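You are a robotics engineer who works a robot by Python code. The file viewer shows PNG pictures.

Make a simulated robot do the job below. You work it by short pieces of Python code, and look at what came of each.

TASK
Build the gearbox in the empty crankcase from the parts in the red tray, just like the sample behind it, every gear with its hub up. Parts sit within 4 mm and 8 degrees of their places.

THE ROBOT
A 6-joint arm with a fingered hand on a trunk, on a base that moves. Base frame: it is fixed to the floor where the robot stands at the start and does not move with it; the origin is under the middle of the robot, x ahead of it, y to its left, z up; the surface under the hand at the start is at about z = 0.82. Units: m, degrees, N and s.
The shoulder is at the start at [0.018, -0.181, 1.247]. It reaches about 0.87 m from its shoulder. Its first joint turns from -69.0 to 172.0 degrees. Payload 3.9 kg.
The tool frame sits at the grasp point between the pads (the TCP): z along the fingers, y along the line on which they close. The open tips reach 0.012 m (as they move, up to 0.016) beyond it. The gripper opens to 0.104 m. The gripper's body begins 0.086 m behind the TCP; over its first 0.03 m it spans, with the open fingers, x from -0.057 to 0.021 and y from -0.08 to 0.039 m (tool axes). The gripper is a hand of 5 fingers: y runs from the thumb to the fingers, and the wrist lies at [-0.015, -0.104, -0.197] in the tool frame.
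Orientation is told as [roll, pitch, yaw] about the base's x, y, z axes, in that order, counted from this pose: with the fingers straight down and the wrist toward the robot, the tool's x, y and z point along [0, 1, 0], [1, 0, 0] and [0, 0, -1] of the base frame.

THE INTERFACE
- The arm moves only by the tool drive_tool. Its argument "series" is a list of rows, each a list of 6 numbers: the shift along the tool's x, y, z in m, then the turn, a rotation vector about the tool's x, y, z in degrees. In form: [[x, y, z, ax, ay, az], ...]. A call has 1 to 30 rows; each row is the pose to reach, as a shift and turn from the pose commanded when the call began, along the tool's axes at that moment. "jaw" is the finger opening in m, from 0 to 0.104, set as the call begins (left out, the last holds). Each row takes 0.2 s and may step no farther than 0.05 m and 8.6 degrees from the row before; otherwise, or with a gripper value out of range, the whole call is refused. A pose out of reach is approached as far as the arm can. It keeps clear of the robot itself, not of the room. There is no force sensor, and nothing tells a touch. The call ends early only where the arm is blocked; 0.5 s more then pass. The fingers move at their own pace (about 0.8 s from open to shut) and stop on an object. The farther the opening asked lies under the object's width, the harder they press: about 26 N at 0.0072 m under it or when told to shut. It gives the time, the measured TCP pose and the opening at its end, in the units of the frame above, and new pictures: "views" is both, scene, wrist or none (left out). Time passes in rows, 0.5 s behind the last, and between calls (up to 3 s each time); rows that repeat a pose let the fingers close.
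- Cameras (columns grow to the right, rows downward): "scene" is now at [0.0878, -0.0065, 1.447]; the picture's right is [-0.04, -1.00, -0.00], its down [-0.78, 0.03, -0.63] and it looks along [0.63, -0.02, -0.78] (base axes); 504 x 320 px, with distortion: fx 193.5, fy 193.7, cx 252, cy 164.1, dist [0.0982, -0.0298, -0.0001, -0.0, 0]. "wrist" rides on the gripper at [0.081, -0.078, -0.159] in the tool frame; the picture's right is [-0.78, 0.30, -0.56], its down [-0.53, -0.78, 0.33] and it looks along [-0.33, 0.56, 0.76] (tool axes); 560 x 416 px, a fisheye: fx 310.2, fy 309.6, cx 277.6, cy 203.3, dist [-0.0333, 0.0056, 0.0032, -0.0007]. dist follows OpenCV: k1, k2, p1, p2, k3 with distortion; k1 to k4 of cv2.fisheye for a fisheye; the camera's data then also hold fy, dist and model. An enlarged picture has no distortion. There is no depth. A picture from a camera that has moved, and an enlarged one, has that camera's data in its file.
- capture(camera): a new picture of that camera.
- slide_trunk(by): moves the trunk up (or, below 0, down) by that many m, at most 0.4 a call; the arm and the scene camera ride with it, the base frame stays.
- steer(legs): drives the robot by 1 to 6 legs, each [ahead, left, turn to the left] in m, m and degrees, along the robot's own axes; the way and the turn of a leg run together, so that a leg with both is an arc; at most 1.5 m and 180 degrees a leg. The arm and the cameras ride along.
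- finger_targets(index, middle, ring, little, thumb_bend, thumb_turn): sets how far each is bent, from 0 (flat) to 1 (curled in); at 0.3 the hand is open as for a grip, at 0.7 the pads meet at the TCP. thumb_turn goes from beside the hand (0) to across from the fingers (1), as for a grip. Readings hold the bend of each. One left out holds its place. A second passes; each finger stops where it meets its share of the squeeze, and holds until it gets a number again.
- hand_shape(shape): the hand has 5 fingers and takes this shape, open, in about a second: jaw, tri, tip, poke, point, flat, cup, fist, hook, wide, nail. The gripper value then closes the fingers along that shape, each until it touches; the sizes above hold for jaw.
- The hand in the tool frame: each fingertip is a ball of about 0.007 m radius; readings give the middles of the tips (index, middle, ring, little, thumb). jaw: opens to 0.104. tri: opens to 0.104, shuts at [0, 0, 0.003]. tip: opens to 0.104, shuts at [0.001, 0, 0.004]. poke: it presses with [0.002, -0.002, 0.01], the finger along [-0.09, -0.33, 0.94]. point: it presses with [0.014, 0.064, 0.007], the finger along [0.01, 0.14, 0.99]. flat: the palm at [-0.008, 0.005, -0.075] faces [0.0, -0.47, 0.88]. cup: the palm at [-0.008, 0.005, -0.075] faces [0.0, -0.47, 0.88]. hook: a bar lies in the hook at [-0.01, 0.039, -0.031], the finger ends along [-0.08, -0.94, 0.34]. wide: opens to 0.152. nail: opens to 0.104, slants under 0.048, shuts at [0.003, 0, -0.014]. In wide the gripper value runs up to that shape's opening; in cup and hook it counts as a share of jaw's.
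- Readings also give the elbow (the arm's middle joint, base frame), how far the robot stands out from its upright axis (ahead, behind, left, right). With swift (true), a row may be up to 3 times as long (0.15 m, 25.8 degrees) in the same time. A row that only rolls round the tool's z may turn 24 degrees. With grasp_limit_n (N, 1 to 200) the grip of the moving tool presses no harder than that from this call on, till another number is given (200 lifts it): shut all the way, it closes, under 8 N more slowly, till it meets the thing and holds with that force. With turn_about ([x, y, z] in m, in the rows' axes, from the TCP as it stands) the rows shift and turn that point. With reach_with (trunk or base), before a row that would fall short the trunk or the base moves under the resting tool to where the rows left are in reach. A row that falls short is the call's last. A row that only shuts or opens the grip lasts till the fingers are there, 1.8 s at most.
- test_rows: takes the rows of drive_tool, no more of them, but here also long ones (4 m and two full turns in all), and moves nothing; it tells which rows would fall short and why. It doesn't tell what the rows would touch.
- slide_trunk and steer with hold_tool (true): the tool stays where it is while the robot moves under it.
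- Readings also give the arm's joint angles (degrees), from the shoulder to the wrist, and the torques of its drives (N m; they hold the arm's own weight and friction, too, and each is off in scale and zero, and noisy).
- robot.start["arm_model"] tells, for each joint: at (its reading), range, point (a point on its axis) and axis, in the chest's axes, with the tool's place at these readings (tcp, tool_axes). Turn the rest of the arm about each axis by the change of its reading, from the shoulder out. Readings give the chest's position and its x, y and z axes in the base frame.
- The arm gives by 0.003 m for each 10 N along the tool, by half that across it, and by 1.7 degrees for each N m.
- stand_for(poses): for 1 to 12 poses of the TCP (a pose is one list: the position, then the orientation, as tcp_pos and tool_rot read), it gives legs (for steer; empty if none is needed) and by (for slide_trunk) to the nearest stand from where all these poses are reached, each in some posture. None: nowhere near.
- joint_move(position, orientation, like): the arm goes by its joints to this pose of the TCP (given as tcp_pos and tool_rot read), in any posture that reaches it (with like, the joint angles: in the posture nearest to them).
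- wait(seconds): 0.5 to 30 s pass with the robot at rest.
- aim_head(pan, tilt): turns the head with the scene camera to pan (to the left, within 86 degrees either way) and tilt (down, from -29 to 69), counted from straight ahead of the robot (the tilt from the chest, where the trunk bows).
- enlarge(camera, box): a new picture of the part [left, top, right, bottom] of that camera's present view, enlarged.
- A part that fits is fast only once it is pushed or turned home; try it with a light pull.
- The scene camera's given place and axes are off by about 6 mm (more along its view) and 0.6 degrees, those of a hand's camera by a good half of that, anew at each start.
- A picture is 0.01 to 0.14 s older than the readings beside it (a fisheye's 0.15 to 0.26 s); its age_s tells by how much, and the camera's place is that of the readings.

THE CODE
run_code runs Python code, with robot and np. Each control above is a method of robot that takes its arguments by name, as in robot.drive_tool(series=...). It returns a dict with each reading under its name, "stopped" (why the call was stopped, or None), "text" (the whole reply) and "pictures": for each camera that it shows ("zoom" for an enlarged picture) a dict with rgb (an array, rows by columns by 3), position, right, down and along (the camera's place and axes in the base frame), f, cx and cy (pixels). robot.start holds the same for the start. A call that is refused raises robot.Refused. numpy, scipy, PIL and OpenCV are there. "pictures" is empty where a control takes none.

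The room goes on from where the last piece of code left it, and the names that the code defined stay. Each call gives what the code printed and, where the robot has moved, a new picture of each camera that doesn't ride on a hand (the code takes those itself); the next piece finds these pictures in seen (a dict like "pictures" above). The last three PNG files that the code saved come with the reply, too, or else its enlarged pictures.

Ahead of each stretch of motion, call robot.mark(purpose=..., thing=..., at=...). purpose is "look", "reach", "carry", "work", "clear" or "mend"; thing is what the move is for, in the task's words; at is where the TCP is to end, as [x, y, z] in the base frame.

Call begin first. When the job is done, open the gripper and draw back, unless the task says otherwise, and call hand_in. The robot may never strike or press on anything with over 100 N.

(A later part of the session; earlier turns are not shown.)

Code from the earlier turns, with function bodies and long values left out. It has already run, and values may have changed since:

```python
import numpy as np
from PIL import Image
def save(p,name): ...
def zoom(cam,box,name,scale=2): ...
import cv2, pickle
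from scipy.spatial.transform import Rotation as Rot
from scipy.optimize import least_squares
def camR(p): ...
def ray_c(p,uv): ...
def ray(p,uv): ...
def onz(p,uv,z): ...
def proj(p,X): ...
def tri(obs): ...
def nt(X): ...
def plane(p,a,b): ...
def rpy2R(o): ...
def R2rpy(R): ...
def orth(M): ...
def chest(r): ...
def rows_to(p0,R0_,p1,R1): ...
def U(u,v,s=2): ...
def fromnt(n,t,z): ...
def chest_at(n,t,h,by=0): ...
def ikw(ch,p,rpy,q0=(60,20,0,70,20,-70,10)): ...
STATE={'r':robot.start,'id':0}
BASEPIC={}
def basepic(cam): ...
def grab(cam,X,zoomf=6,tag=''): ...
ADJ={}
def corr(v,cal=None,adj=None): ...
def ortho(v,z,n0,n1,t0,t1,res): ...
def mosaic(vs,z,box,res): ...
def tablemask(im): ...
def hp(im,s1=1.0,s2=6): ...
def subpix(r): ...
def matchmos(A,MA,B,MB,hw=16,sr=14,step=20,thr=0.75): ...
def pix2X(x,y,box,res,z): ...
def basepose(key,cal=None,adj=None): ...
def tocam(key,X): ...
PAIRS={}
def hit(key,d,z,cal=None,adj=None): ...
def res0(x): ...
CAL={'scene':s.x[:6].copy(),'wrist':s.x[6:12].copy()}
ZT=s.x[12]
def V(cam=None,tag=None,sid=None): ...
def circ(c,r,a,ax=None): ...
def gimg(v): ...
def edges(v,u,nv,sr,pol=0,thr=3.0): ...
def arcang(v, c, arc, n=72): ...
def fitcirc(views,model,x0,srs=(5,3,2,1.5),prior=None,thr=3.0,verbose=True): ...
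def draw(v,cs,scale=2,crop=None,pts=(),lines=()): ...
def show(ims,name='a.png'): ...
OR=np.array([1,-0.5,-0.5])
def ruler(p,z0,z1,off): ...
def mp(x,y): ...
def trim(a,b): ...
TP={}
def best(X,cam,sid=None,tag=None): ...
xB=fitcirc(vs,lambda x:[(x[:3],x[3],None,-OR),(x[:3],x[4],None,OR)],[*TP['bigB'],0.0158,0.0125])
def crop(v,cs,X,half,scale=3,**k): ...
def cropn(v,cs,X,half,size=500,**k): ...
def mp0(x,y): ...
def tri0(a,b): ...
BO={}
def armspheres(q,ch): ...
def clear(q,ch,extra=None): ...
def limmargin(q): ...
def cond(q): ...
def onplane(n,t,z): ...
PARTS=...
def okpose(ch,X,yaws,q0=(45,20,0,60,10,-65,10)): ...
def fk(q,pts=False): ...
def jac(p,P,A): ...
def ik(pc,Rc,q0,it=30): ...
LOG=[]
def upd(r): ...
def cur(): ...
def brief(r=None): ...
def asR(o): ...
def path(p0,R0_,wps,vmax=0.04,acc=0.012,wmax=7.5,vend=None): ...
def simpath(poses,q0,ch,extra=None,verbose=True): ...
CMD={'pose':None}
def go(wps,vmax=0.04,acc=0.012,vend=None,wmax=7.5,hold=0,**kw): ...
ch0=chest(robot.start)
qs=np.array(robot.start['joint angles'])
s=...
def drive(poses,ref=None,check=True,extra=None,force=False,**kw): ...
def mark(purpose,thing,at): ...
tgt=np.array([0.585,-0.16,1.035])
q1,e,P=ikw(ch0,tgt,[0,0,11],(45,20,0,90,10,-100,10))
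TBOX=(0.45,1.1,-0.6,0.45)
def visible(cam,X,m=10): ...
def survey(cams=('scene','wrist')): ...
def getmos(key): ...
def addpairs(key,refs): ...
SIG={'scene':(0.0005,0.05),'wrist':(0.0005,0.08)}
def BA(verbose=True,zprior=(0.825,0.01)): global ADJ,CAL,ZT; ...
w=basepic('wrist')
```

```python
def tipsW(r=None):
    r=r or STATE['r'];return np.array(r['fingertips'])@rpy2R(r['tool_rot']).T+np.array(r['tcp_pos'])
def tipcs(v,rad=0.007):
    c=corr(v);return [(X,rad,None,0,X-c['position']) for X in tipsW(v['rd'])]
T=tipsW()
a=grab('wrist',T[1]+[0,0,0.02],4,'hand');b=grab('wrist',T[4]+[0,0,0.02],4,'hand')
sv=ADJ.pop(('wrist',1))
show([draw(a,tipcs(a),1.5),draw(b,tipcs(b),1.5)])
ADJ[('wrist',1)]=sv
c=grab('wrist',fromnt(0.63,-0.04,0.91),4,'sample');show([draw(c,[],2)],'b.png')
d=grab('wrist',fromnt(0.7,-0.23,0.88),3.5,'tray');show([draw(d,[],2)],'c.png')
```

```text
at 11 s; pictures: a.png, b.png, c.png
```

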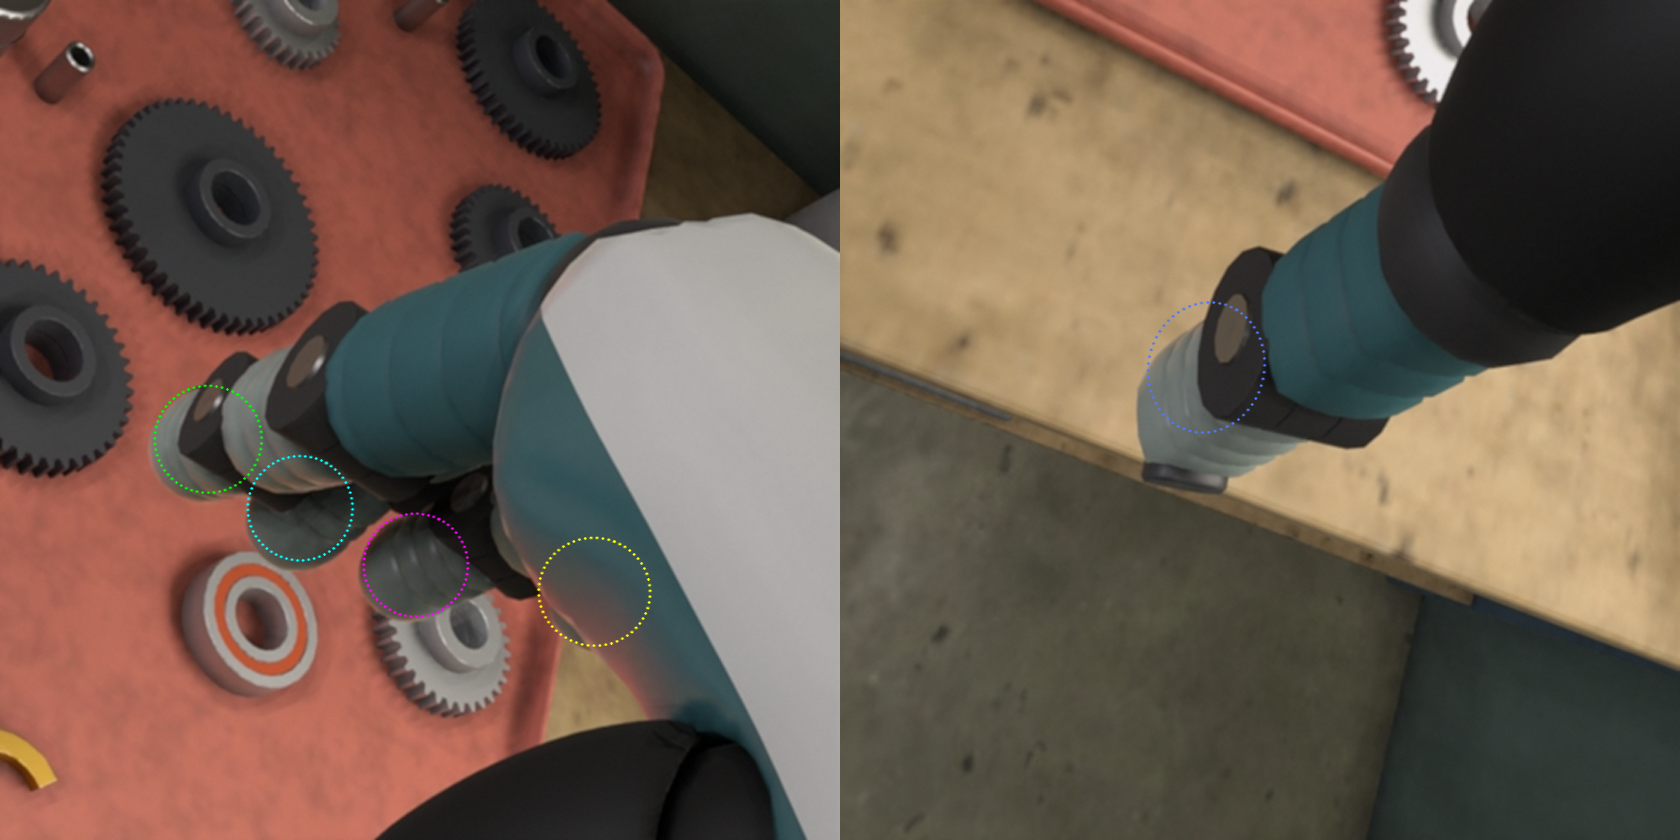

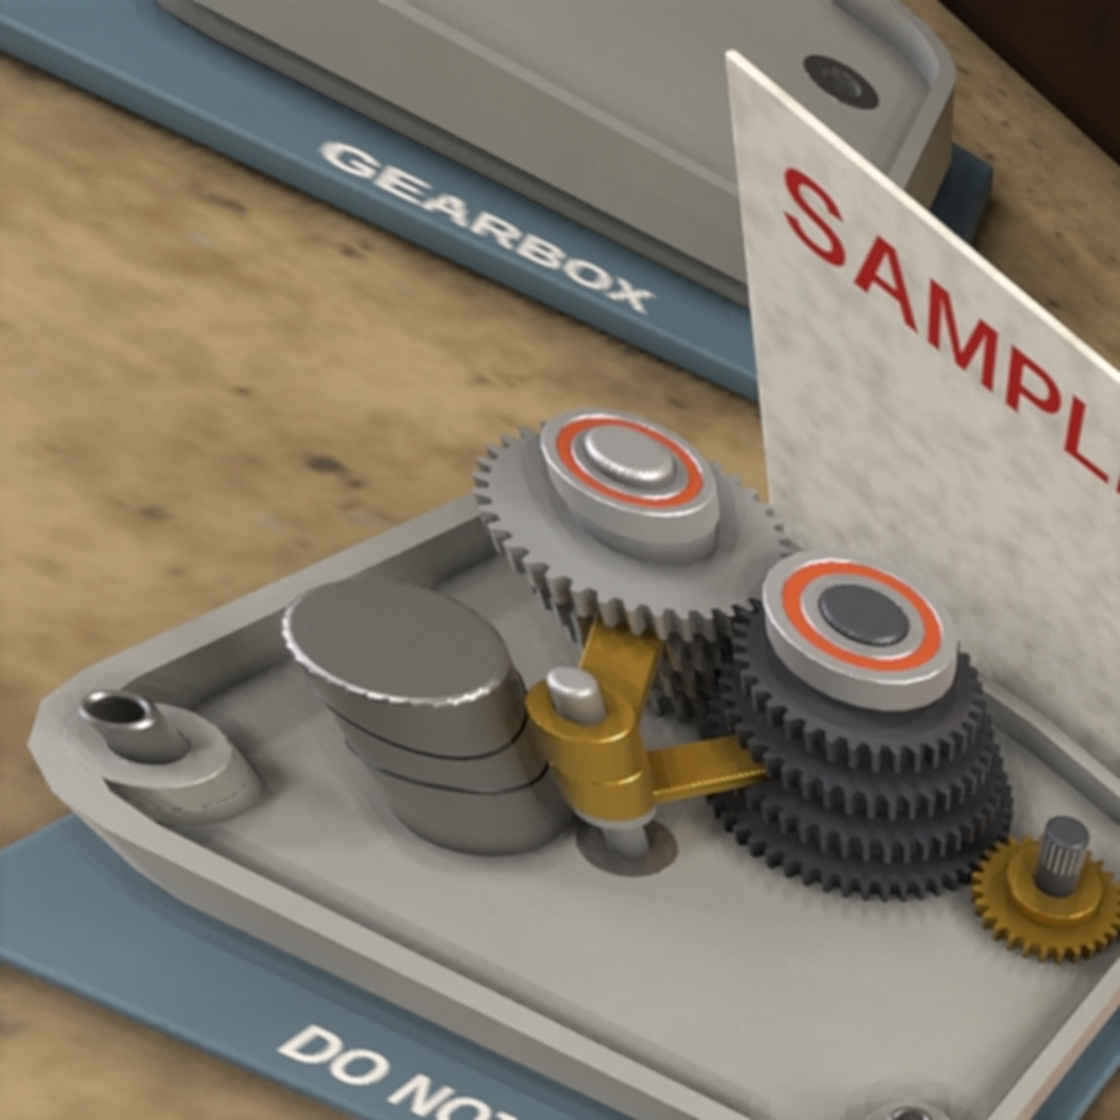

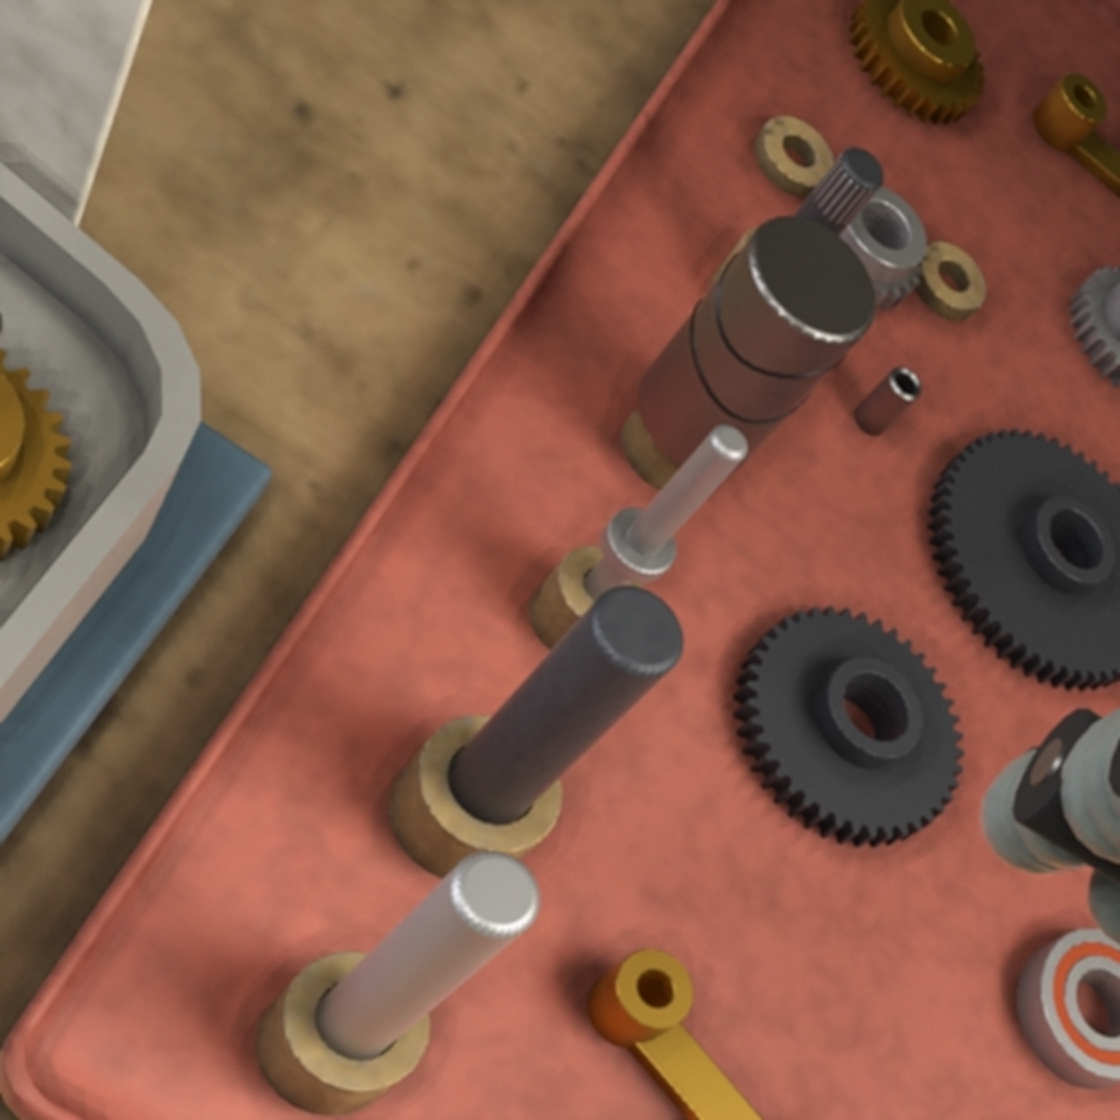

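```python
def unit(v): v=np.array(v,float);return v/np.linalg.norm(v)
def axv(a,b): return unit([a,b,1.])
def prim_pts(m,v,a=None):
    """returns sample parameter, 3D points, neighbours, inner reference"""
    if m[0]=='c':
        _,c,r,ax,arc,pol=m
        if a is None:
            aa=arc.get(v['cam'],[]) if isinstance(arc,dict) else arc
            if aa==[]: return None
            a=arcang(v,c,aa)
        return a,circ(c,r,a,ax),circ(c,r,a+0.01,ax),np.tile(c,(len(a),1))
    if m[0]=='s':
        _,c0,c1,r,side,pol=m
        if isinstance(side,dict): side=side.get(v['cam'],[])
        if len(side)==0: return None
        c0=np.array(c0);c1=np.array(c1);ax=unit(c1-c0)
        if a is None:
            n=max(4,int(np.linalg.norm(c1-c0)/0.0015));a=np.concatenate([np.c_[np.linspace(0,1,n),np.full(n,s)] for s in side])
        d=v['position']-c0;d=d-ax*(d@ax);D=np.linalg.norm(d);d/=D;e=np.cross(ax,d)
        C=c0+np.outer(a[:,0],c1-c0)
        X=C+r*(d*(r/D)+np.outer(a[:,1],e)*np.sqrt(1-(r/D)**2))
        return a,X,X+ax*1e-4,C
    if m[0]=='l':
        _,c0,c1,inner,cams,pol=m
        if cams and v['cam'] not in cams: return None
        c0=np.array(c0);c1=np.array(c1)
        if a is None: a=np.linspace(0,1,max(4,int(np.linalg.norm(c1-c0)/0.001)))
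        X=c0+np.outer(a,c1-c0);return a,X,X+unit(c1-c0)*1e-4,X+np.array(inner)*0.003
def fit(views,model,x0,srs=(8,5,3,2),prior=None,thr=3.0,verbose=True,cvs=None,mask=None):
    x=np.array(x0,float);cv=cvs or [corr(v) for v in views]
    for v,c in zip(views,cv): c['_g']=gimg(v)
    for sr in srs:
        obs=[]
        for j,m in enumerate(model(x)):
            for vi,v in enumerate(cv):
                o=prim_pts(m,v)
                if o is None: continue
                a,X,X2,C=o;u=proj(v,X);tg=proj(v,X2)-u
                nv=np.c_[tg[:,1],-tg[:,0]];nv/=np.linalg.norm(nv,axis=1)[:,None]
                nv*=np.sign(((u-proj(v,C))*nv).sum(1))[:,None]
                k=1 if v['cam']=='wrist' else 0.5
                e,ok,b=edges(v,u,nv,max(sr*k,1.5),m[-1],thr)
                if mask is not None: ok&=mask(v,X)
                if ok.sum(): obs.append((j,vi,a[ok],e[ok],nv[ok]))
        def res(x):
            ms=model(x);out=[]
            for j,vi,a,e,nv in obs:
                out.append(((proj(cv[vi],prim_pts(ms[j],cv[vi],a)[1])-e)*nv).sum(1))
            r=np.concatenate(out);fs=0.25*sr if sr>2 else 0.5
            r=np.sign(r)*fs*np.sqrt(np.log1p((r/fs)**2))
            return np.r_[r,prior(x)] if prior is not None else r
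        s=least_squares(res,x,x_scale=1e-3,max_nfev=30);x=s.x
    ms=model(x);info=[]
    for j,vi,a,e,nv in obs:
        r=((proj(cv[vi],prim_pts(ms[j],cv[vi],a)[1])-e)*nv).sum(1);info.append((j,vi,len(r),round(float(np.median(r)),2),round(float((np.abs(r)<0.8).mean()),2)))
    try: sd=np.sqrt(np.diag(np.linalg.inv(s.jac.T@s.jac)))*0.5
    except Exception: sd=None
    FIT.update(obs=obs,cv=cv,ms=ms,views=views,info=info,sd=sd,cost=s.cost)
    if verbose: print('   fit',info,'sd',None if sd is None else (sd*1000).round(2))
    return x
FIT={}
def showfit(X,half,name='a.png',size=650,extra=()):
    ims=[]
    for vi,(v,c) in enumerate(zip(FIT['views'],FIT['cv'])):
        u0=proj(c,np.array(X));hp_=half*v['f']/((np.array(X)-c['position'])@c['along']);sc=size/(2*hp_)
        Mx=np.array([[sc,0,size/2-sc*u0[0]],[0,sc,size/2-sc*u0[1]]])
        im=cv2.warpAffine(v['rgb'],Mx,(size,size),flags=cv2.INTER_CUBIC)
        f=lambda u:((u-u0)*sc+size/2)
        for m in list(FIT['ms'])+list(extra):
            o=prim_pts(m,c)
            if o is None: continue
            for q in f(proj(c,o[1])):
                if abs(q).max()<5000: cv2.circle(im,(int(q[0]*16),int(q[1]*16)),14,(0,255,0),-1,cv2.LINE_AA,4)
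        ims.append(im)
    show(ims,name)
ZV=np.array([0,0,1.])
def shaftmodel(r=None,lo=0.012,hi=0.06):
    def model(x):
        c=x[:3];ax=axv(x[3],x[4]);rr=x[5]
        return [('s',c-ax*lo,c-ax*hi,rr,[-1,1],0),('c',c-ax*0.0005,rr-0.0004,ax,[(115,245)],0)]
    return model
DIM={}
for k,r,hi in(('Lsh',0.007,0.055),('Dsh',0.0083,0.04),('rod',0.0038,0.03),('drum',0.0155,0.045),('kick',0.0056,0.012)):
    vs=[best(TP[k]-[0,0,0.02],'scene',0),best(TP[k]-[0,0,0.02],'wrist',0),grab('wrist',TP[k]-[0,0,0.02],5,'tray')]
    x=fit(vs,shaftmodel(lo=0.004,hi=hi),[*(TP[k]+[0,0,0.001]),0,0,r],prior=lambda x:x[3:5]/0.03);DIM[k]=x
    print(k,nt(x[:3]),np.degrees(x[3:5]),x[5])
    if k=='Lsh':showfit(x[:3]-[0,0,0.04],0.06,'a.png',500)
    if k=='Dsh':showfit(x[:3]-[0,0,0.04],0.06,'b.png',500)
    if k=='drum':showfit(x[:3]-[0,0,0.04],0.06,'c.png',500)
```

```text
fit [(0, 0, 65, -0.06, 0.82), (0, 1, 68, -0.04, 0.99), (0, 2, 67, 0.06, 0.97), (1, 0, 27, 0.07, 0.81), (1, 1, 27, -0.71, 0.37), (1, 2, 26, 0.44, 0.38)] sd [0.16 0.02 0.2  6.58 0.75 0.01]
Lsh [ 0.6081 -0.228   0.9267] [-0.8065  0.1831] 0.007318999831776788
   fit [(0, 0, 47, 0.21, 0.89), (0, 1, 48, 0.09, 0.77), (0, 2, 48, -0.03, 0.81), (1, 0, 27, 0.05, 1.0), (1, 1, 27, 0.07, 1.0), (1, 2, 27, -0.08, 0.96)] sd [ 0.2   0.03  0.21 10.18  1.11  0.02]
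Dsh [ 0.6669 -0.2274  0.927 ] [ 1.5641 -0.0447] 0.008576580907247118
   fit [(0, 0, 34, -0.02, 1.0), (0, 1, 34, 0.02, 1.0), (0, 2, 34, 0.01, 1.0), (1, 0, 27, 0.13, 1.0), (1, 1, 27, 0.03, 1.0), (1, 2, 27, -0.08, 1.0)] sd [ 0.27  0.03  0.25 12.91  1.75  0.02]
rod [ 0.7248 -0.2267  0.9164] [0.9603 0.0147] 0.003931996778477156
   fit [(0, 0, 53, 0.03, 0.7), (0, 1, 50, -0.12, 0.66), (0, 2, 50, 0.05, 0.62), (1, 0, 23, 0.14, 0.83), (1, 1, 18, 0.14, 0.89), (1, 2, 20, -0.14, 1.0)] sd [0.42 0.05 0.33 9.91 1.67 0.03]
drum [ 0.7832 -0.2261  0.9106] [-0.0055 -0.0328] 0.015407197440340983
   fit [(0, 0, 8, 0.26, 0.62), (0, 1, 2, -0.13, 1.0), (0, 2, 8, 1.71, 0.38), (1, 0, 27, 0.25, 1.0), (1, 1, 27, -0.05, 1.0), (1, 2, 27, -0.02, 1.0)] sd [ 0.66  0.09  0.5  14.54 12.62  0.09]
kick [ 0.8424 -0.2256  0.8949] [ 0.5092 -0.0228] 0.004944079232630479
at 11 s; pictures: a.png, b.png, c.png
```

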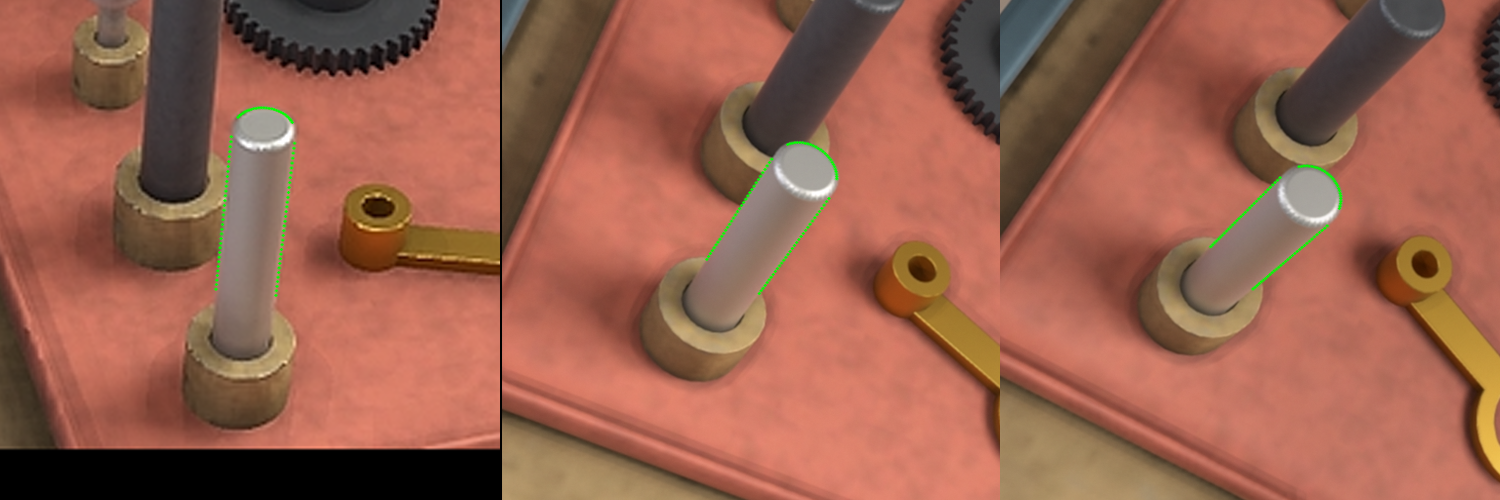

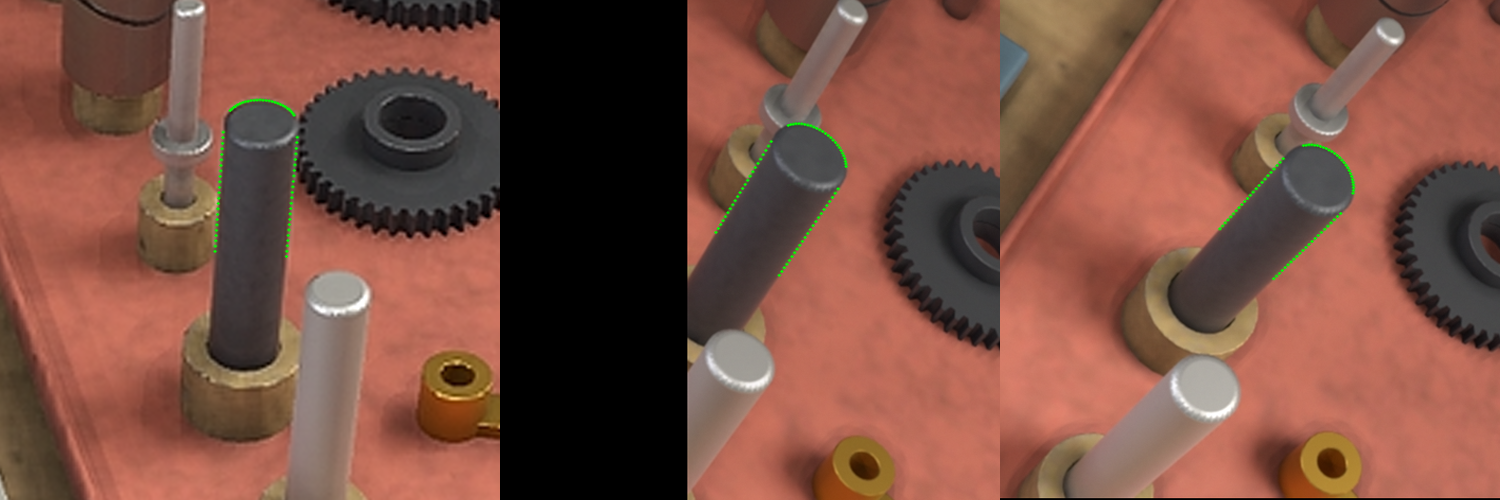

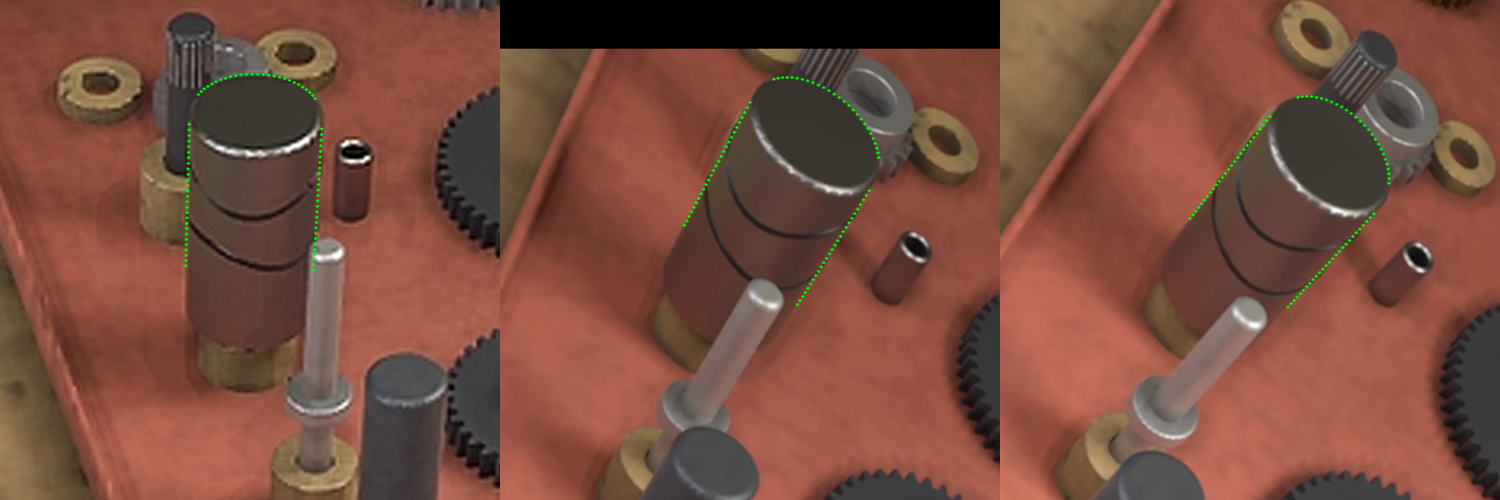

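```python
r=upd(robot.hand_shape(shape='tri'));print(r['fingertips'],r['bend'],r['grip_width'])
Lp=DIM['Lsh'][:3].copy();Rg=rpy2R([0,0,11])
def tcp_for(X,R,off): return np.array(X)-R@np.array(off)
hov=tcp_for(Lp,Rg,[-0.0025,0.0015,0.028])
r=go([(hov+[0,0,0.03],Rg,0.03),(hov,Rg)],jaw=0.036,ref=(tgt,Rg));print(r['fingertips'],r['bend'])
w=basepic('wrist');Image.fromarray(w['rgb']).resize((1120,832),Image.LANCZOS).save('w.png')
```

```text
[[0.0082, 0.0581, 0.0033], [-0.0095, 0.0588, 0.0041], [-0.0243, -0.0072, -0.0486], [-0.0367, -0.0087, -0.0561], [0.0003, -0.0588, 0.0018]] [0.31, 0.3, 0.91, 0.92, 0.3, 0.97] 0.102
rows 6 err 0.0 clear (0.112, 'hand', 'card', 5) lim 8.9 step 5.9 cond 0.132 qend [ 44. -14.   0.  77.  -7. -83.  -7.]
t 13.6 nt [ 0.6073 -0.2269  0.9542] rot [-0.1, 0.3, 10.9] w 0.0364 q [44.1, -14.3, 0.0, 77.7, -7.8, -83.8, -6.6] stop None
   off [ 0.9457 -1.2155 -0.523 ]
[[0.0086, 0.0254, 0.0045], [-0.0084, 0.0256, 0.0041], [-0.0251, -0.007, -0.0546], [-0.0351, -0.0075, -0.0619], [0.0008, -0.0262, 0.0031]] [0.56, 0.56, 0.95, 0.96, 0.55, 1.0]
at 14 s; pictures: scene, w.png
```

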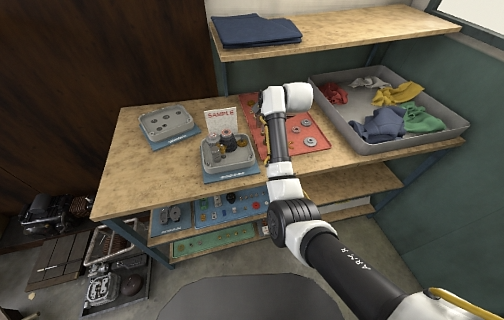

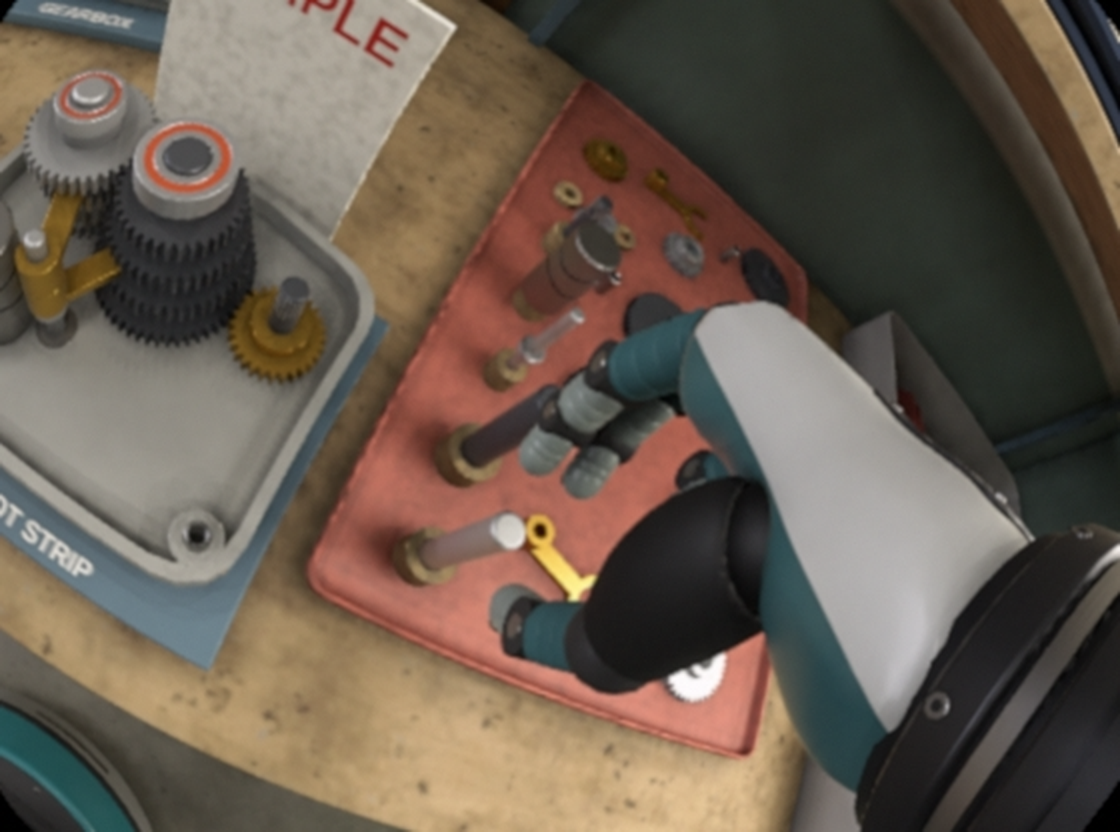

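```python
sid=STATE['id'];survey(('wrist',))
addpairs(('wrist',sid),[('scene',0),('wrist',0),('wrist',1)]);BA()
sm1=grab('wrist',fromnt(0.63,-0.05,0.91),3.5,'sample');sm2=grab('wrist',fromnt(0.645,-0.11,0.89),5,'sample');sm3=grab('wrist',fromnt(0.555,-0.134,0.89),6,'sample')
show([draw(sm1,[],2)],'b.png')
v=grab('wrist',Lp-[0,0,0.03],4,'pick')
def raw(v):
    return corr(v,None,{})
x=fit([v],lambda x:shaftmodel(lo=0.004,hi=0.06)(np.r_[x,0,0,0.0073]),Lp,cvs=[raw(v)],prior=lambda x:[(x[2]-Lp[2])/0.001]);print(nt(x),(x-Lp)*1000)
T=tipsW();hv=grab('wrist',(T[0]+T[4])/2,4,'hand')
c=raw(hv);cs=[(X,0.0075,None,0,X-c['position']) for X in T[[0,1,4]]]
sv=ADJ.pop(('wrist',sid));show([draw(hv,cs,2)],'c.png');ADJ[('wrist',sid)]=sv
showfit(x-[0,0,0.04],0.05,'a.png')
```

```text
('wrist', 3) ('scene', 0) 48 [1.7047 3.9028]
('wrist', 3) ('wrist', 0) 108 [1.1354 0.1381]
('wrist', 3) ('wrist', 1) 99 [ 1.0605 -0.1658]
scene [-0.5709  4.9231  0.4351] [0.3566 0.4801 0.0381] sd [1.8337 1.7233 2.4788]
wrist [ 1.4804 -2.1904  0.8302] [0.0389 0.0938 0.2094] sd [1.7185 1.6573 1.835 ]
ZT 0.8224647118535404 0.002319175943044452 med 0.04701677401841475
   ('scene', 0) [ 0.03 -0.01  0.03] [0.001 0.001 0.001]
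   ('scene', 1) [-0.04  0.09 -0.03] [ 0.004  0.007 -0.   ]
   ('wrist', 0) [0.59 0.13 0.01] [ 0.066 -0.036 -0.037]
   ('wrist', 1) [-0.73 -0.18  1.08] [0.032 0.089 0.019]
   ('wrist', 3) [ 0.22 -0.09 -1.03] [-0.092 -0.041  0.045]
   fit [(0, 0, 74, 0.62, 0.64), (1, 0, 18, 0.2, 0.72)] sd [0.22 0.14 0.39]
[ 0.6126 -0.2295  0.9239] [ 4.7071 -0.6221 -2.8539]
at 14 s; pictures: b.png, c.png, a.png
```

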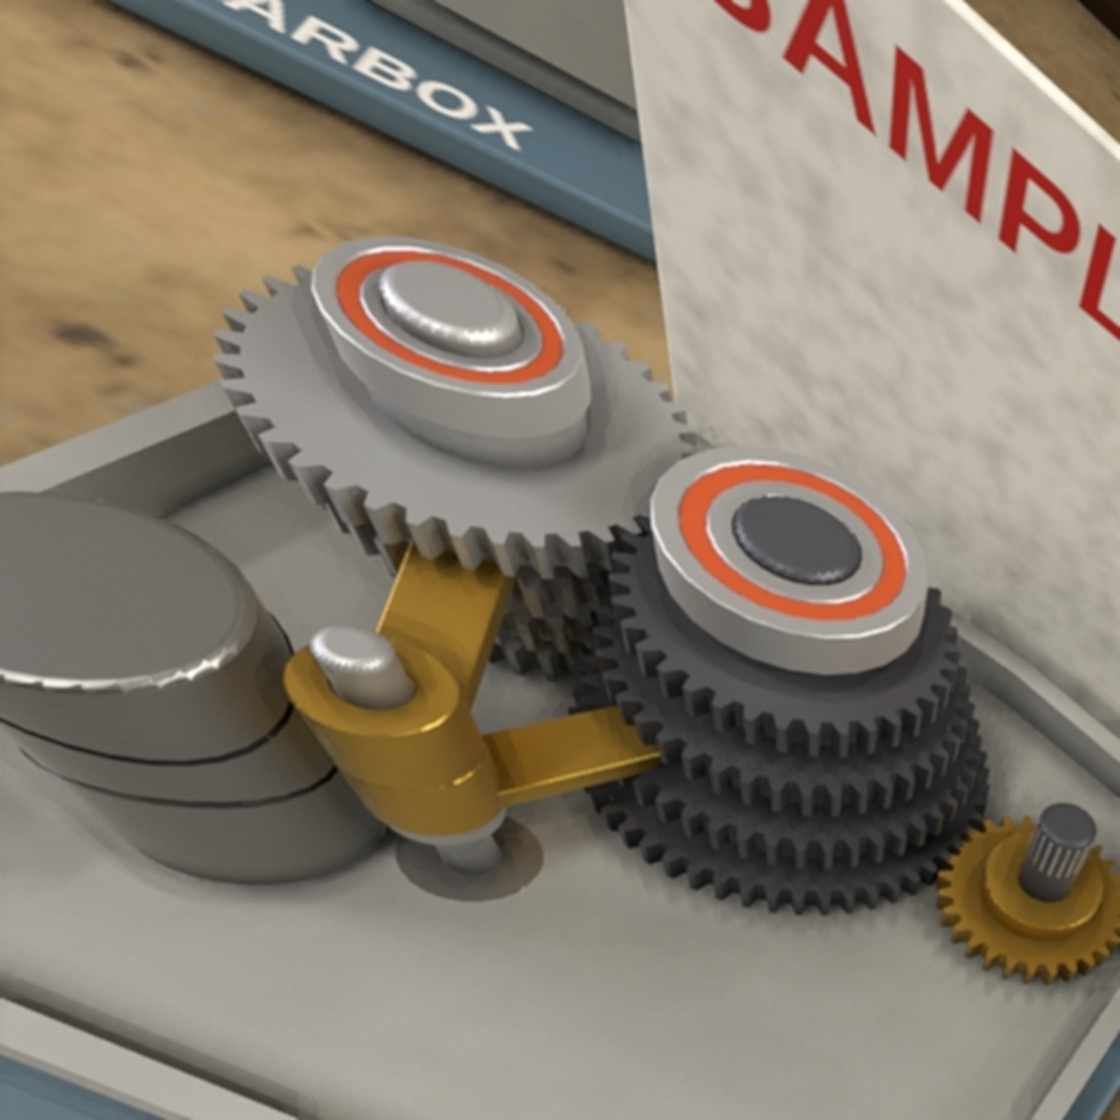

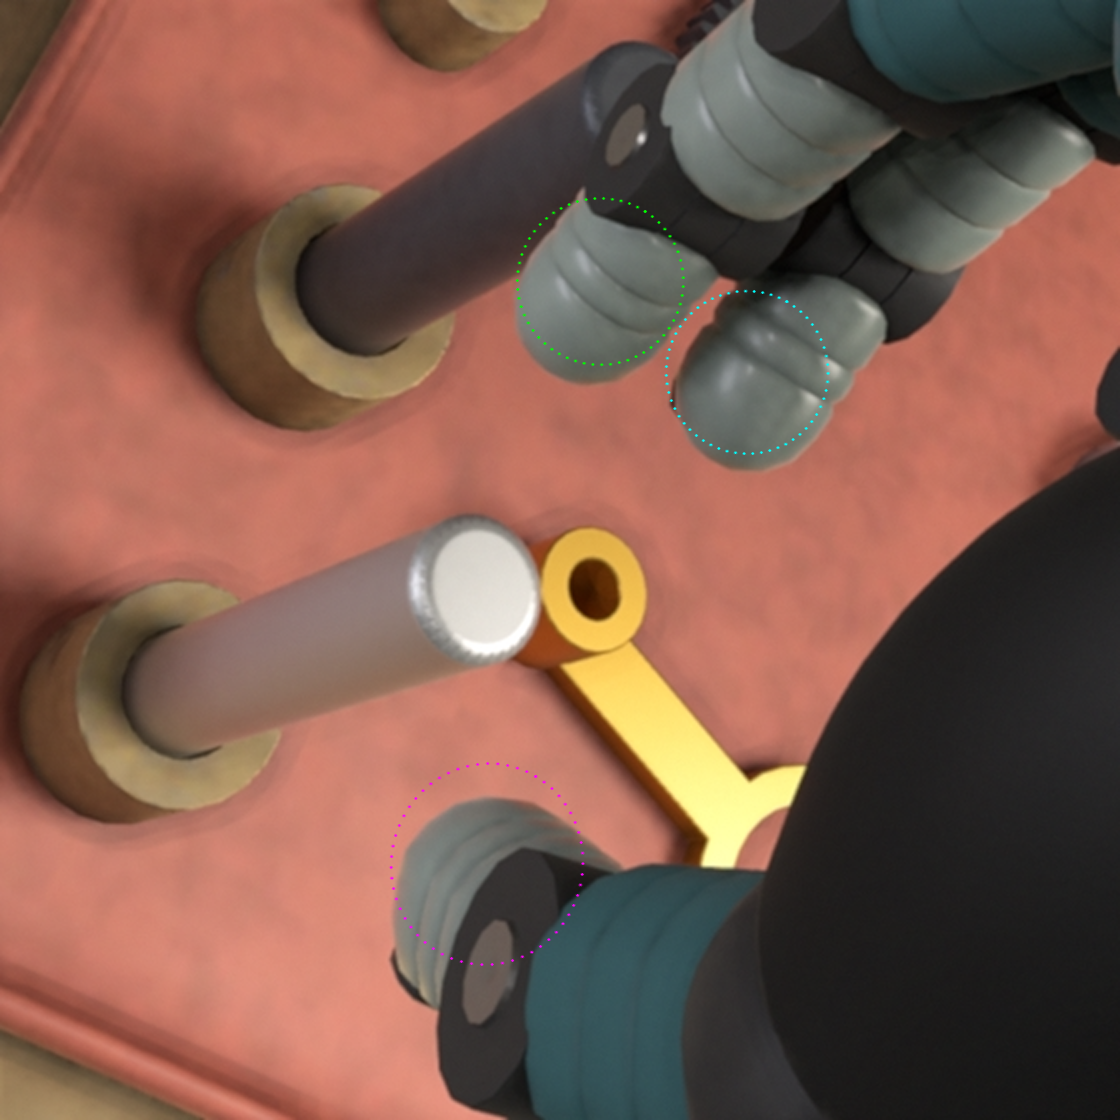

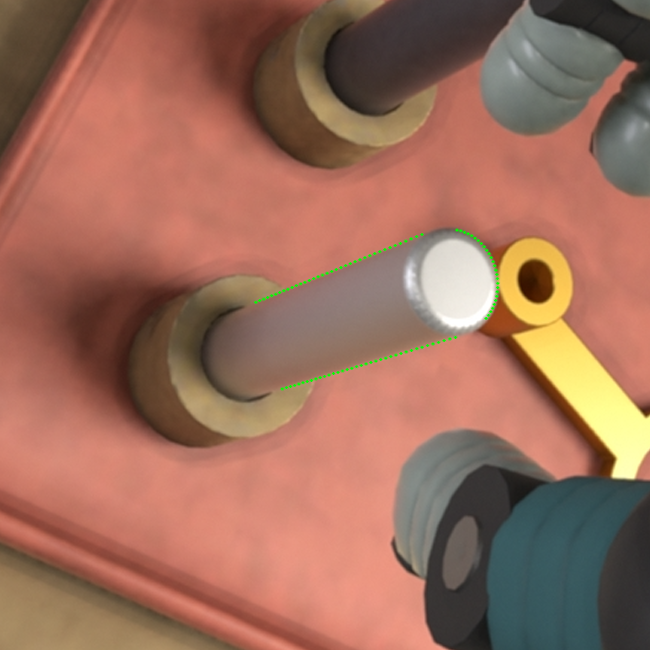

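```python
TIPOBS=[]
def fittips(v,guess,idx):
    T=tipsW(v['rd'])
    for i,gu in zip(idx,guess):
        u0=np.array(gu,float);rp=0.007*v['f']/((T[i]-v['position'])@np.array(v['along']))
        for sr in(4,2,2):
            a=np.radians(np.arange(40,200,4));nv=np.c_[np.cos(a),np.sin(a)]
            e,ok,b=edges(v,u0+nv*rp,nv,sr,OR)
            s=least_squares(lambda x:np.r_[np.linalg.norm(e[ok]-x[:2],axis=1)-x[2],(x[2]-rp)*0.3],[*u0,rp],loss='cauchy',f_scale=0.5);u0=s.x[:2];rp=s.x[2]
        rr=rp/v['f']*((T[i]-v['position'])@np.array(v['along']));print(i,u0,rr,np.median(np.abs(s.fun)))
        d=ray(v,u0)[0]@v['base'][1];TIPOBS.append(((T[i]-v['base'][0])@v['base'][1],d))
fittips(hv,[U(592,308),U(752,393)],[0,1])
SIG={'scene':(0.0004,0.04),'wrist':(0.0007,0.08)}
def BA(verbose=True,zprior=(0.82,0.003)):
    global CAL,ADJ,ZT
    keys=sorted({k for p in PAIRS for k in p})
    def unpack(x): return {'scene':x[:6],'wrist':x[6:12]},{k:x[13+6*i:19+6*i] for i,k in enumerate(keys)},x[12]
    def res(x):
        cal,adj,z=unpack(x);out=[]
        for (k1,k2),(d1,d2) in PAIRS.items():
            out.append((hit(k1,d1,z,cal,adj)-hit(k2,d2,z,cal,adj))[:,:2].ravel()/0.0003)
        e=np.concatenate(out);e=e/np.sqrt(np.sqrt(1+e*e))
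        pr=[x[:3]/[0.004,0.004,0.008],x[3:6]/np.radians(0.4),x[6:9]/0.0025,x[9:12]/np.radians(0.22),[(z-zprior[0])/zprior[1]]]
        Rw=Rot.from_rotvec(x[9:12]).as_matrix()
        for Xc,d in TIPOBS: pr.append(np.cross(Rw@d,Xc-x[6:9])/0.0006)
        for k in keys: pr+= [adj[k][:3]/SIG[k[0]][0],adj[k][3:]/np.radians(SIG[k[0]][1])]
        return np.concatenate([e]+pr)
    x0=np.concatenate([CAL['scene'],CAL['wrist'],[ZT]]+[ADJ.get(k,np.zeros(6)) for k in keys])
    s=least_squares(res,x0,x_scale=1e-3);cal,adj,ZT=unpack(s.x)
    CAL={k:v.copy() for k,v in cal.items()};ADJ.update({k:v.copy() for k,v in adj.items()})
    sd=np.sqrt(np.diag(np.linalg.inv(s.jac.T@s.jac)))
    if verbose:
        for i,k in enumerate(CAL): print(k,CAL[k][:3]*1000,np.degrees(CAL[k][3:]),'sd',sd[6*i:6*i+3]*1000)
        print('ZT',ZT,sd[12],'med',np.median(np.abs(s.fun))*0.3)
        for k in keys: print('  ',k,(ADJ[k][:3]*1000).round(2),np.degrees(ADJ[k][3:]).round(3))
BA()
def remap(X,oldc,newc,z0,z1):
    pass
# bearing as a scale check, shaft top from four views
vsB=[best(xB[:3],'scene',0),best(xB[:3],'wrist',0)]
def orange(x): return [('c',x[:3],x[3],ZV,None,-OR),('c',x[:3],x[4],ZV,None,OR)]
XB,_=tri([(corr(vsB[0]),proj(corr(vsB[0],{'scene':s.x[:6],'wrist':s.x[6:12]},{}),xB[:3])),(corr(vsB[1]),proj(corr(vsB[1],{'scene':s.x[:6],'wrist':s.x[6:12]},{}),xB[:3]))])
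x=fit(vsB,orange,[*XB,0.016,0.0128]);print(nt(x[:3]),x[3:],x[3]/0.0158*0.0194)
CAL0={'scene':s.x[:6].copy(),'wrist':s.x[6:12].copy()}
def old2new(X):
    return tri([(corr(b),proj(corr(b,CAL0,{}),np.array(X))) for b in (BASEPIC[('scene',0)],BASEPIC[('wrist',0)])])[0]
vs=[best(old2new(TP['Lsh'])-[0,0,0.02],'scene',0),best(old2new(TP['Lsh'])-[0,0,0.02],'wrist',0),best(old2new(TP['Lsh'])-[0,0,0.02],'wrist',1),v]
x=fit(vs,shaftmodel(lo=0.004,hi=0.055),[*old2new(TP['Lsh']),0,0,0.0075]);print(nt(x[:3]),np.degrees(x[3:5]),x[5]);DIM['Lsh']=x
```

```text
0 [294.7167 154.0255] 0.0068532539502739465 0.17124038755430604
1 [375.2244 196.3802] 0.007177780398984297 0.19989956156367583
scene [-0.2355  3.4827  2.2816] [ 0.3597  0.4044 -0.055 ] sd [1.6449 0.9587 2.8653]
wrist [ 1.8098 -3.9608  2.2894] [0.1083 0.0582 0.1228] sd [0.4664 0.5498 1.9071]
ZT 0.8222832990058166 0.0020723624389866356 med 0.046902643257634324
   ('scene', 0) [ 0.03 -0.03  0.03] [ 0.    -0.001  0.   ]
   ('scene', 1) [-0.03  0.07 -0.03] [ 0.003  0.005 -0.001]
   ('wrist', 0) [0.45 0.03 0.02] [ 0.065 -0.041 -0.041]
   ('wrist', 1) [-0.65 -0.11  1.18] [0.033 0.089 0.014]
   ('wrist', 3) [ 0.23 -0.01 -1.08] [-0.093 -0.045  0.041]
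Traceback (most recent call last):
  File "code28", line 43, in <module>
    XB,_=tri([(corr(vsB[0]),proj(corr(vsB[0],{'scene':s.x[:6],'wrist':s.x[6:12]},{}),xB[:3])),(corr(vsB[1]),proj(corr(vsB[1],{'scene':s.x[:6],'wrist':s.x[6:12]},{}),xB[:3]))])
                                                      ^^^
AttributeError: 'numpy.float64' object has no attribute 'x'
at 14 s; pictures: none, as the robot has not moved
```

```python
CAL0={'scene':np.r_[0.0009,0.0043,0.0086,np.radians([0.3171,0.4428,-0.0372])],'wrist':np.r_[0.0001,-0.0003,-0.0004,np.radians([0.1187,0.0003,0.0793])]}
def old2new(X):
    return tri([(corr(b),proj(corr(b,CAL0,{}),np.array(X))) for b in (BASEPIC[('scene',0)],BASEPIC[('wrist',0)])])[0]
x=fit(vsB,orange,[*old2new(xB[:3]),0.016,0.0128]);print(nt(x[:3]),x[3:],x[3]/0.0158*0.0194)
vpick=V('wrist','pick')[-1]
X=old2new(TP['Lsh'])
vs=[best(X-[0,0,0.02],'scene',0),best(X-[0,0,0.02],'wrist',0),best(X-[0,0,0.02],'wrist',1),vpick]
x=fit(vs,shaftmodel(lo=0.004,hi=0.055),[*X,0,0,0.0075]);print(nt(x[:3]),np.degrees(x[3:5]),x[5]);DIM['Lsh']=x
def truetool(key=None):
    key=key or ('wrist',STATE['id']);rd=BASEPIC[key]['rd']
    p,R=np.array(rd['tcp_pos']),rpy2R(rd['tool_rot'])
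    p0,Rc0=basepose(key,None,{});p1,Rc1=basepose(key)
    D=Rc1@Rc0.T;return p1+D@(p-p0),D@R
pt,Rt=truetool();print('shaft top in tool',Rt.T@(x[:3]-pt), (pt-cur()[0])*1000)
print(np.linalg.norm(old2new(BO['bL'][:3])-old2new(BO['bD'][:3])),nt(old2new(BO['bD'][:3])),nt(old2new(TP['cardR'])))
```

```text
fit [(0, 0, 72, -0.03, 1.0), (0, 1, 72, 0.02, 1.0), (1, 0, 72, 0.22, 1.0), (1, 1, 72, -0.09, 1.0)] sd [0.32 0.12 0.33 0.02 0.02]
[ 0.7252 -0.3908  0.836 ] [0.0162 0.0128] 0.019927115607484152
   fit [(0, 0, 67, -0.09, 0.84), (0, 1, 68, -0.25, 1.0), (0, 2, 68, -0.07, 0.97), (0, 3, 68, 0.45, 1.0), (1, 0, 27, 0.22, 0.81), (1, 1, 27, -0.49, 0.44), (1, 2, 26, 0.49, 0.38), (1, 3, 21, -0.25, 0.52)] sd [0.08 0.02 0.1  2.32 0.75 0.01]
[ 0.6165 -0.2314  0.9186] [-0.4121  0.1796] 0.007485703594450029
shaft top in tool [-0.0046  0.0103  0.0364] [-0.8694  0.0203  0.8042]
0.05374003748471246 [0.9015 0.1898 0.8689] [ 0.7151 -0.111   1.0066]
at 14 s; pictures: none, as the robot has not moved
```

```python
BA(zprior=(0.82,0.0004))
x=fit(vs,shaftmodel(lo=0.004,hi=0.055),[*old2new(TP['Lsh']),0,0,0.0075],prior=lambda x:x[3:5]/0.003);print(nt(x[:3]),np.degrees(x[3:5]),x[5]);DIM['Lsh']=x
pt,Rt=truetool();print('shaft top in tool',Rt.T@(x[:3]-pt))
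p,R=cur()
dW=tcp_for(x[:3],Rg,[0,0.0015,-0.016])-pt
goal=p+dW;print(nt(goal))
def relgo(wps,**kw):
    """waypoints in the frame of the readings; rows are counted from the measured pose"""
    return go(wps,**kw)
r=go([(goal+[0,0,0.035],Rg,0.012),(goal,Rg)],vmax=0.025,acc=0.008)
hv=grab('wrist',np.array(r['tcp_pos'])-[0,0,0.015],4,'hand');show([draw(hv,[],1.5)],'a.png');print(r['fingertips'])
```

```text
scene [0.0277 4.0968 2.1396] [ 0.3597  0.4013 -0.0585] sd [1.6301 0.7734 2.8621]
wrist [ 1.8109 -3.8094  3.615 ] [0.1113 0.0571 0.1194] sd [0.4657 0.5313 1.4642]
ZT 0.8200831091103833 0.0003961606169249446 med 0.04702411712178101
   ('scene', 0) [ 0.04 -0.03  0.03] [ 0.    -0.001  0.   ]
   ('scene', 1) [-0.04  0.07 -0.03] [ 0.003  0.005 -0.001]
   ('wrist', 0) [ 0.46  0.1  -0.14] [ 0.065 -0.041 -0.041]
   ('wrist', 1) [-0.59 -0.05  1.18] [0.033 0.088 0.014]
   ('wrist', 3) [ 0.11 -0.1  -0.83] [-0.094 -0.046  0.041]
   fit [(0, 0, 65, -0.08, 0.78), (0, 1, 66, -0.2, 0.98), (0, 2, 65, -0.08, 0.98), (0, 3, 66, 0.4, 0.98), (1, 0, 27, 0.18, 0.81), (1, 1, 27, -0.45, 0.56), (1, 2, 27, 0.72, 0.3), (1, 3, 21, -0.08, 0.52)] sd [0.05 0.02 0.08 1.24 0.63 0.01]
[ 0.6178 -0.2322  0.9165] [-0.0394  0.0869] 0.00750370472909583
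shaft top in tool [-0.0055  0.0114  0.0382]
[ 0.6169 -0.2325  0.8999]
rows 5 err 0.0 clear (0.078, 'hand', 'sample', 4) lim 9.6 step 3.0 cond 0.12 qend [ 42. -12.   0.  70.  -6. -74.  -6.]
t 15.1 nt [ 0.6169 -0.2309  0.9021] rot [0.3, -0.3, 11.0] w 0.0372 q [41.8, -12.6, 0.0, 71.3, -6.0, -74.6, -6.3] stop None
   off [-0.3603  1.5319  2.1848]
[[0.0086, 0.0254, 0.0045], [-0.0084, 0.0256, 0.0041], [-0.0251, -0.007, -0.0546], [-0.0351, -0.0075, -0.0619], [0.0008, -0.0262, 0.0031]]
at 15 s; pictures: scene, a.png
```

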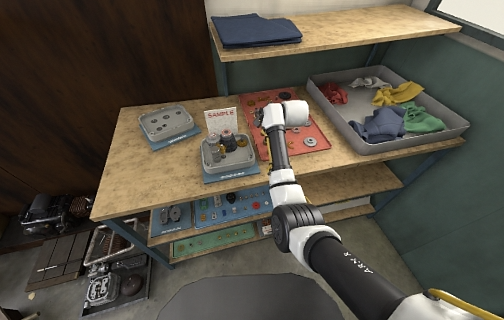

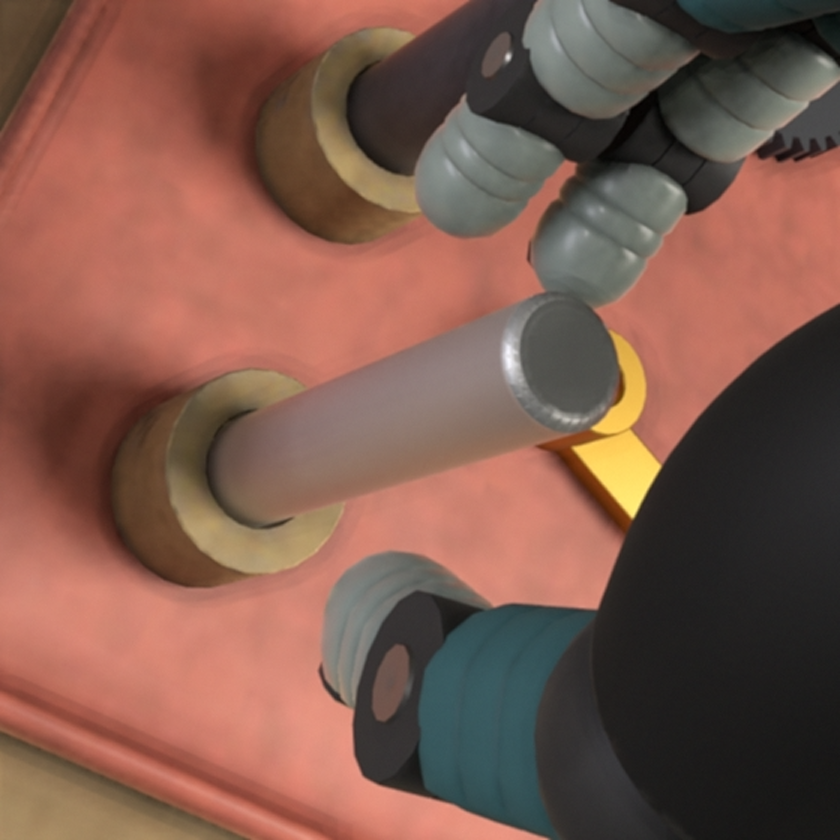

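```python
sid=STATE['id'];survey(('wrist',))
def register(key,refs=(('scene',0),('wrist',0),('wrist',1))):
    addpairs(key,list(refs))
    def res(a):
        adj=dict(ADJ);adj[key]=a;out=[]
        for (k1,k2),(d1,d2) in PAIRS.items():
            if k1==key: out.append((hit(k1,d1,ZT,None,adj)-hit(k2,d2,ZT,None,adj))[:,:2].ravel()/0.0003)
        e=np.concatenate(out);e=e/np.sqrt(np.sqrt(1+e*e))
        return np.r_[e,a[:3]/0.003,a[3:]/np.radians(0.3)]
    s=least_squares(res,ADJ.get(key,np.zeros(6)),x_scale=1e-3);ADJ[key]=s.x
    print(key,(s.x[:3]*1000).round(2),np.degrees(s.x[3:]).round(3),'med',round(np.median(np.abs(s.fun))*0.3,3))
register(('wrist',sid),(('wrist',0),('wrist',1),('wrist',3)))
pt4,Rt4=truetool();print('true-read',(pt4-cur()[0])*1000,R2rpy(Rt4))
print('true motion',(pt4-pt)*1000,'asked',dW*1000,'read',(cur()[0]-p)*1000,R2rpy(Rt))
print('shaft top in tool',Rt4.T@(DIM['Lsh'][:3]-pt4))
x=fit([hv],lambda x:shaftmodel(lo=0.004,hi=0.06)(np.r_[x,0,0,0.0075]),DIM['Lsh'][:3]);print(Rt4.T@(x-pt4))
```

```text
('wrist', 4) ('wrist', 0) 107 [ 0.004  -1.4199]
('wrist', 4) ('wrist', 1) 106 [ 0.0031 -1.3884]
('wrist', 4) ('wrist', 3) 100 [ 0.0352 -1.1328]
('wrist', 4) [ 0.12  1.78 -2.99] [0.083 0.064 0.058] med 0.063
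true-read [-2.6557 -0.5796  1.8794] [ 0.3074 -0.4183 10.9803]
true motion [  8.258   -2.7923 -50.7916] asked [ 10.5603  -3.6319 -54.2848] read [ 10.2  -2.1 -52.1] [-0.0693  0.384  10.8321]
shaft top in tool [-0.0012  0.0037 -0.0125]
   fit [(0, 0, 74, 0.02, 0.95), (1, 0, 23, -0.23, 0.7)] sd [0.14 0.1  0.21]
[-0.002   0.0043 -0.0115]
at 15 s; pictures: 148_zoom.png, 149_zoom.png, 150_zoom.png
```

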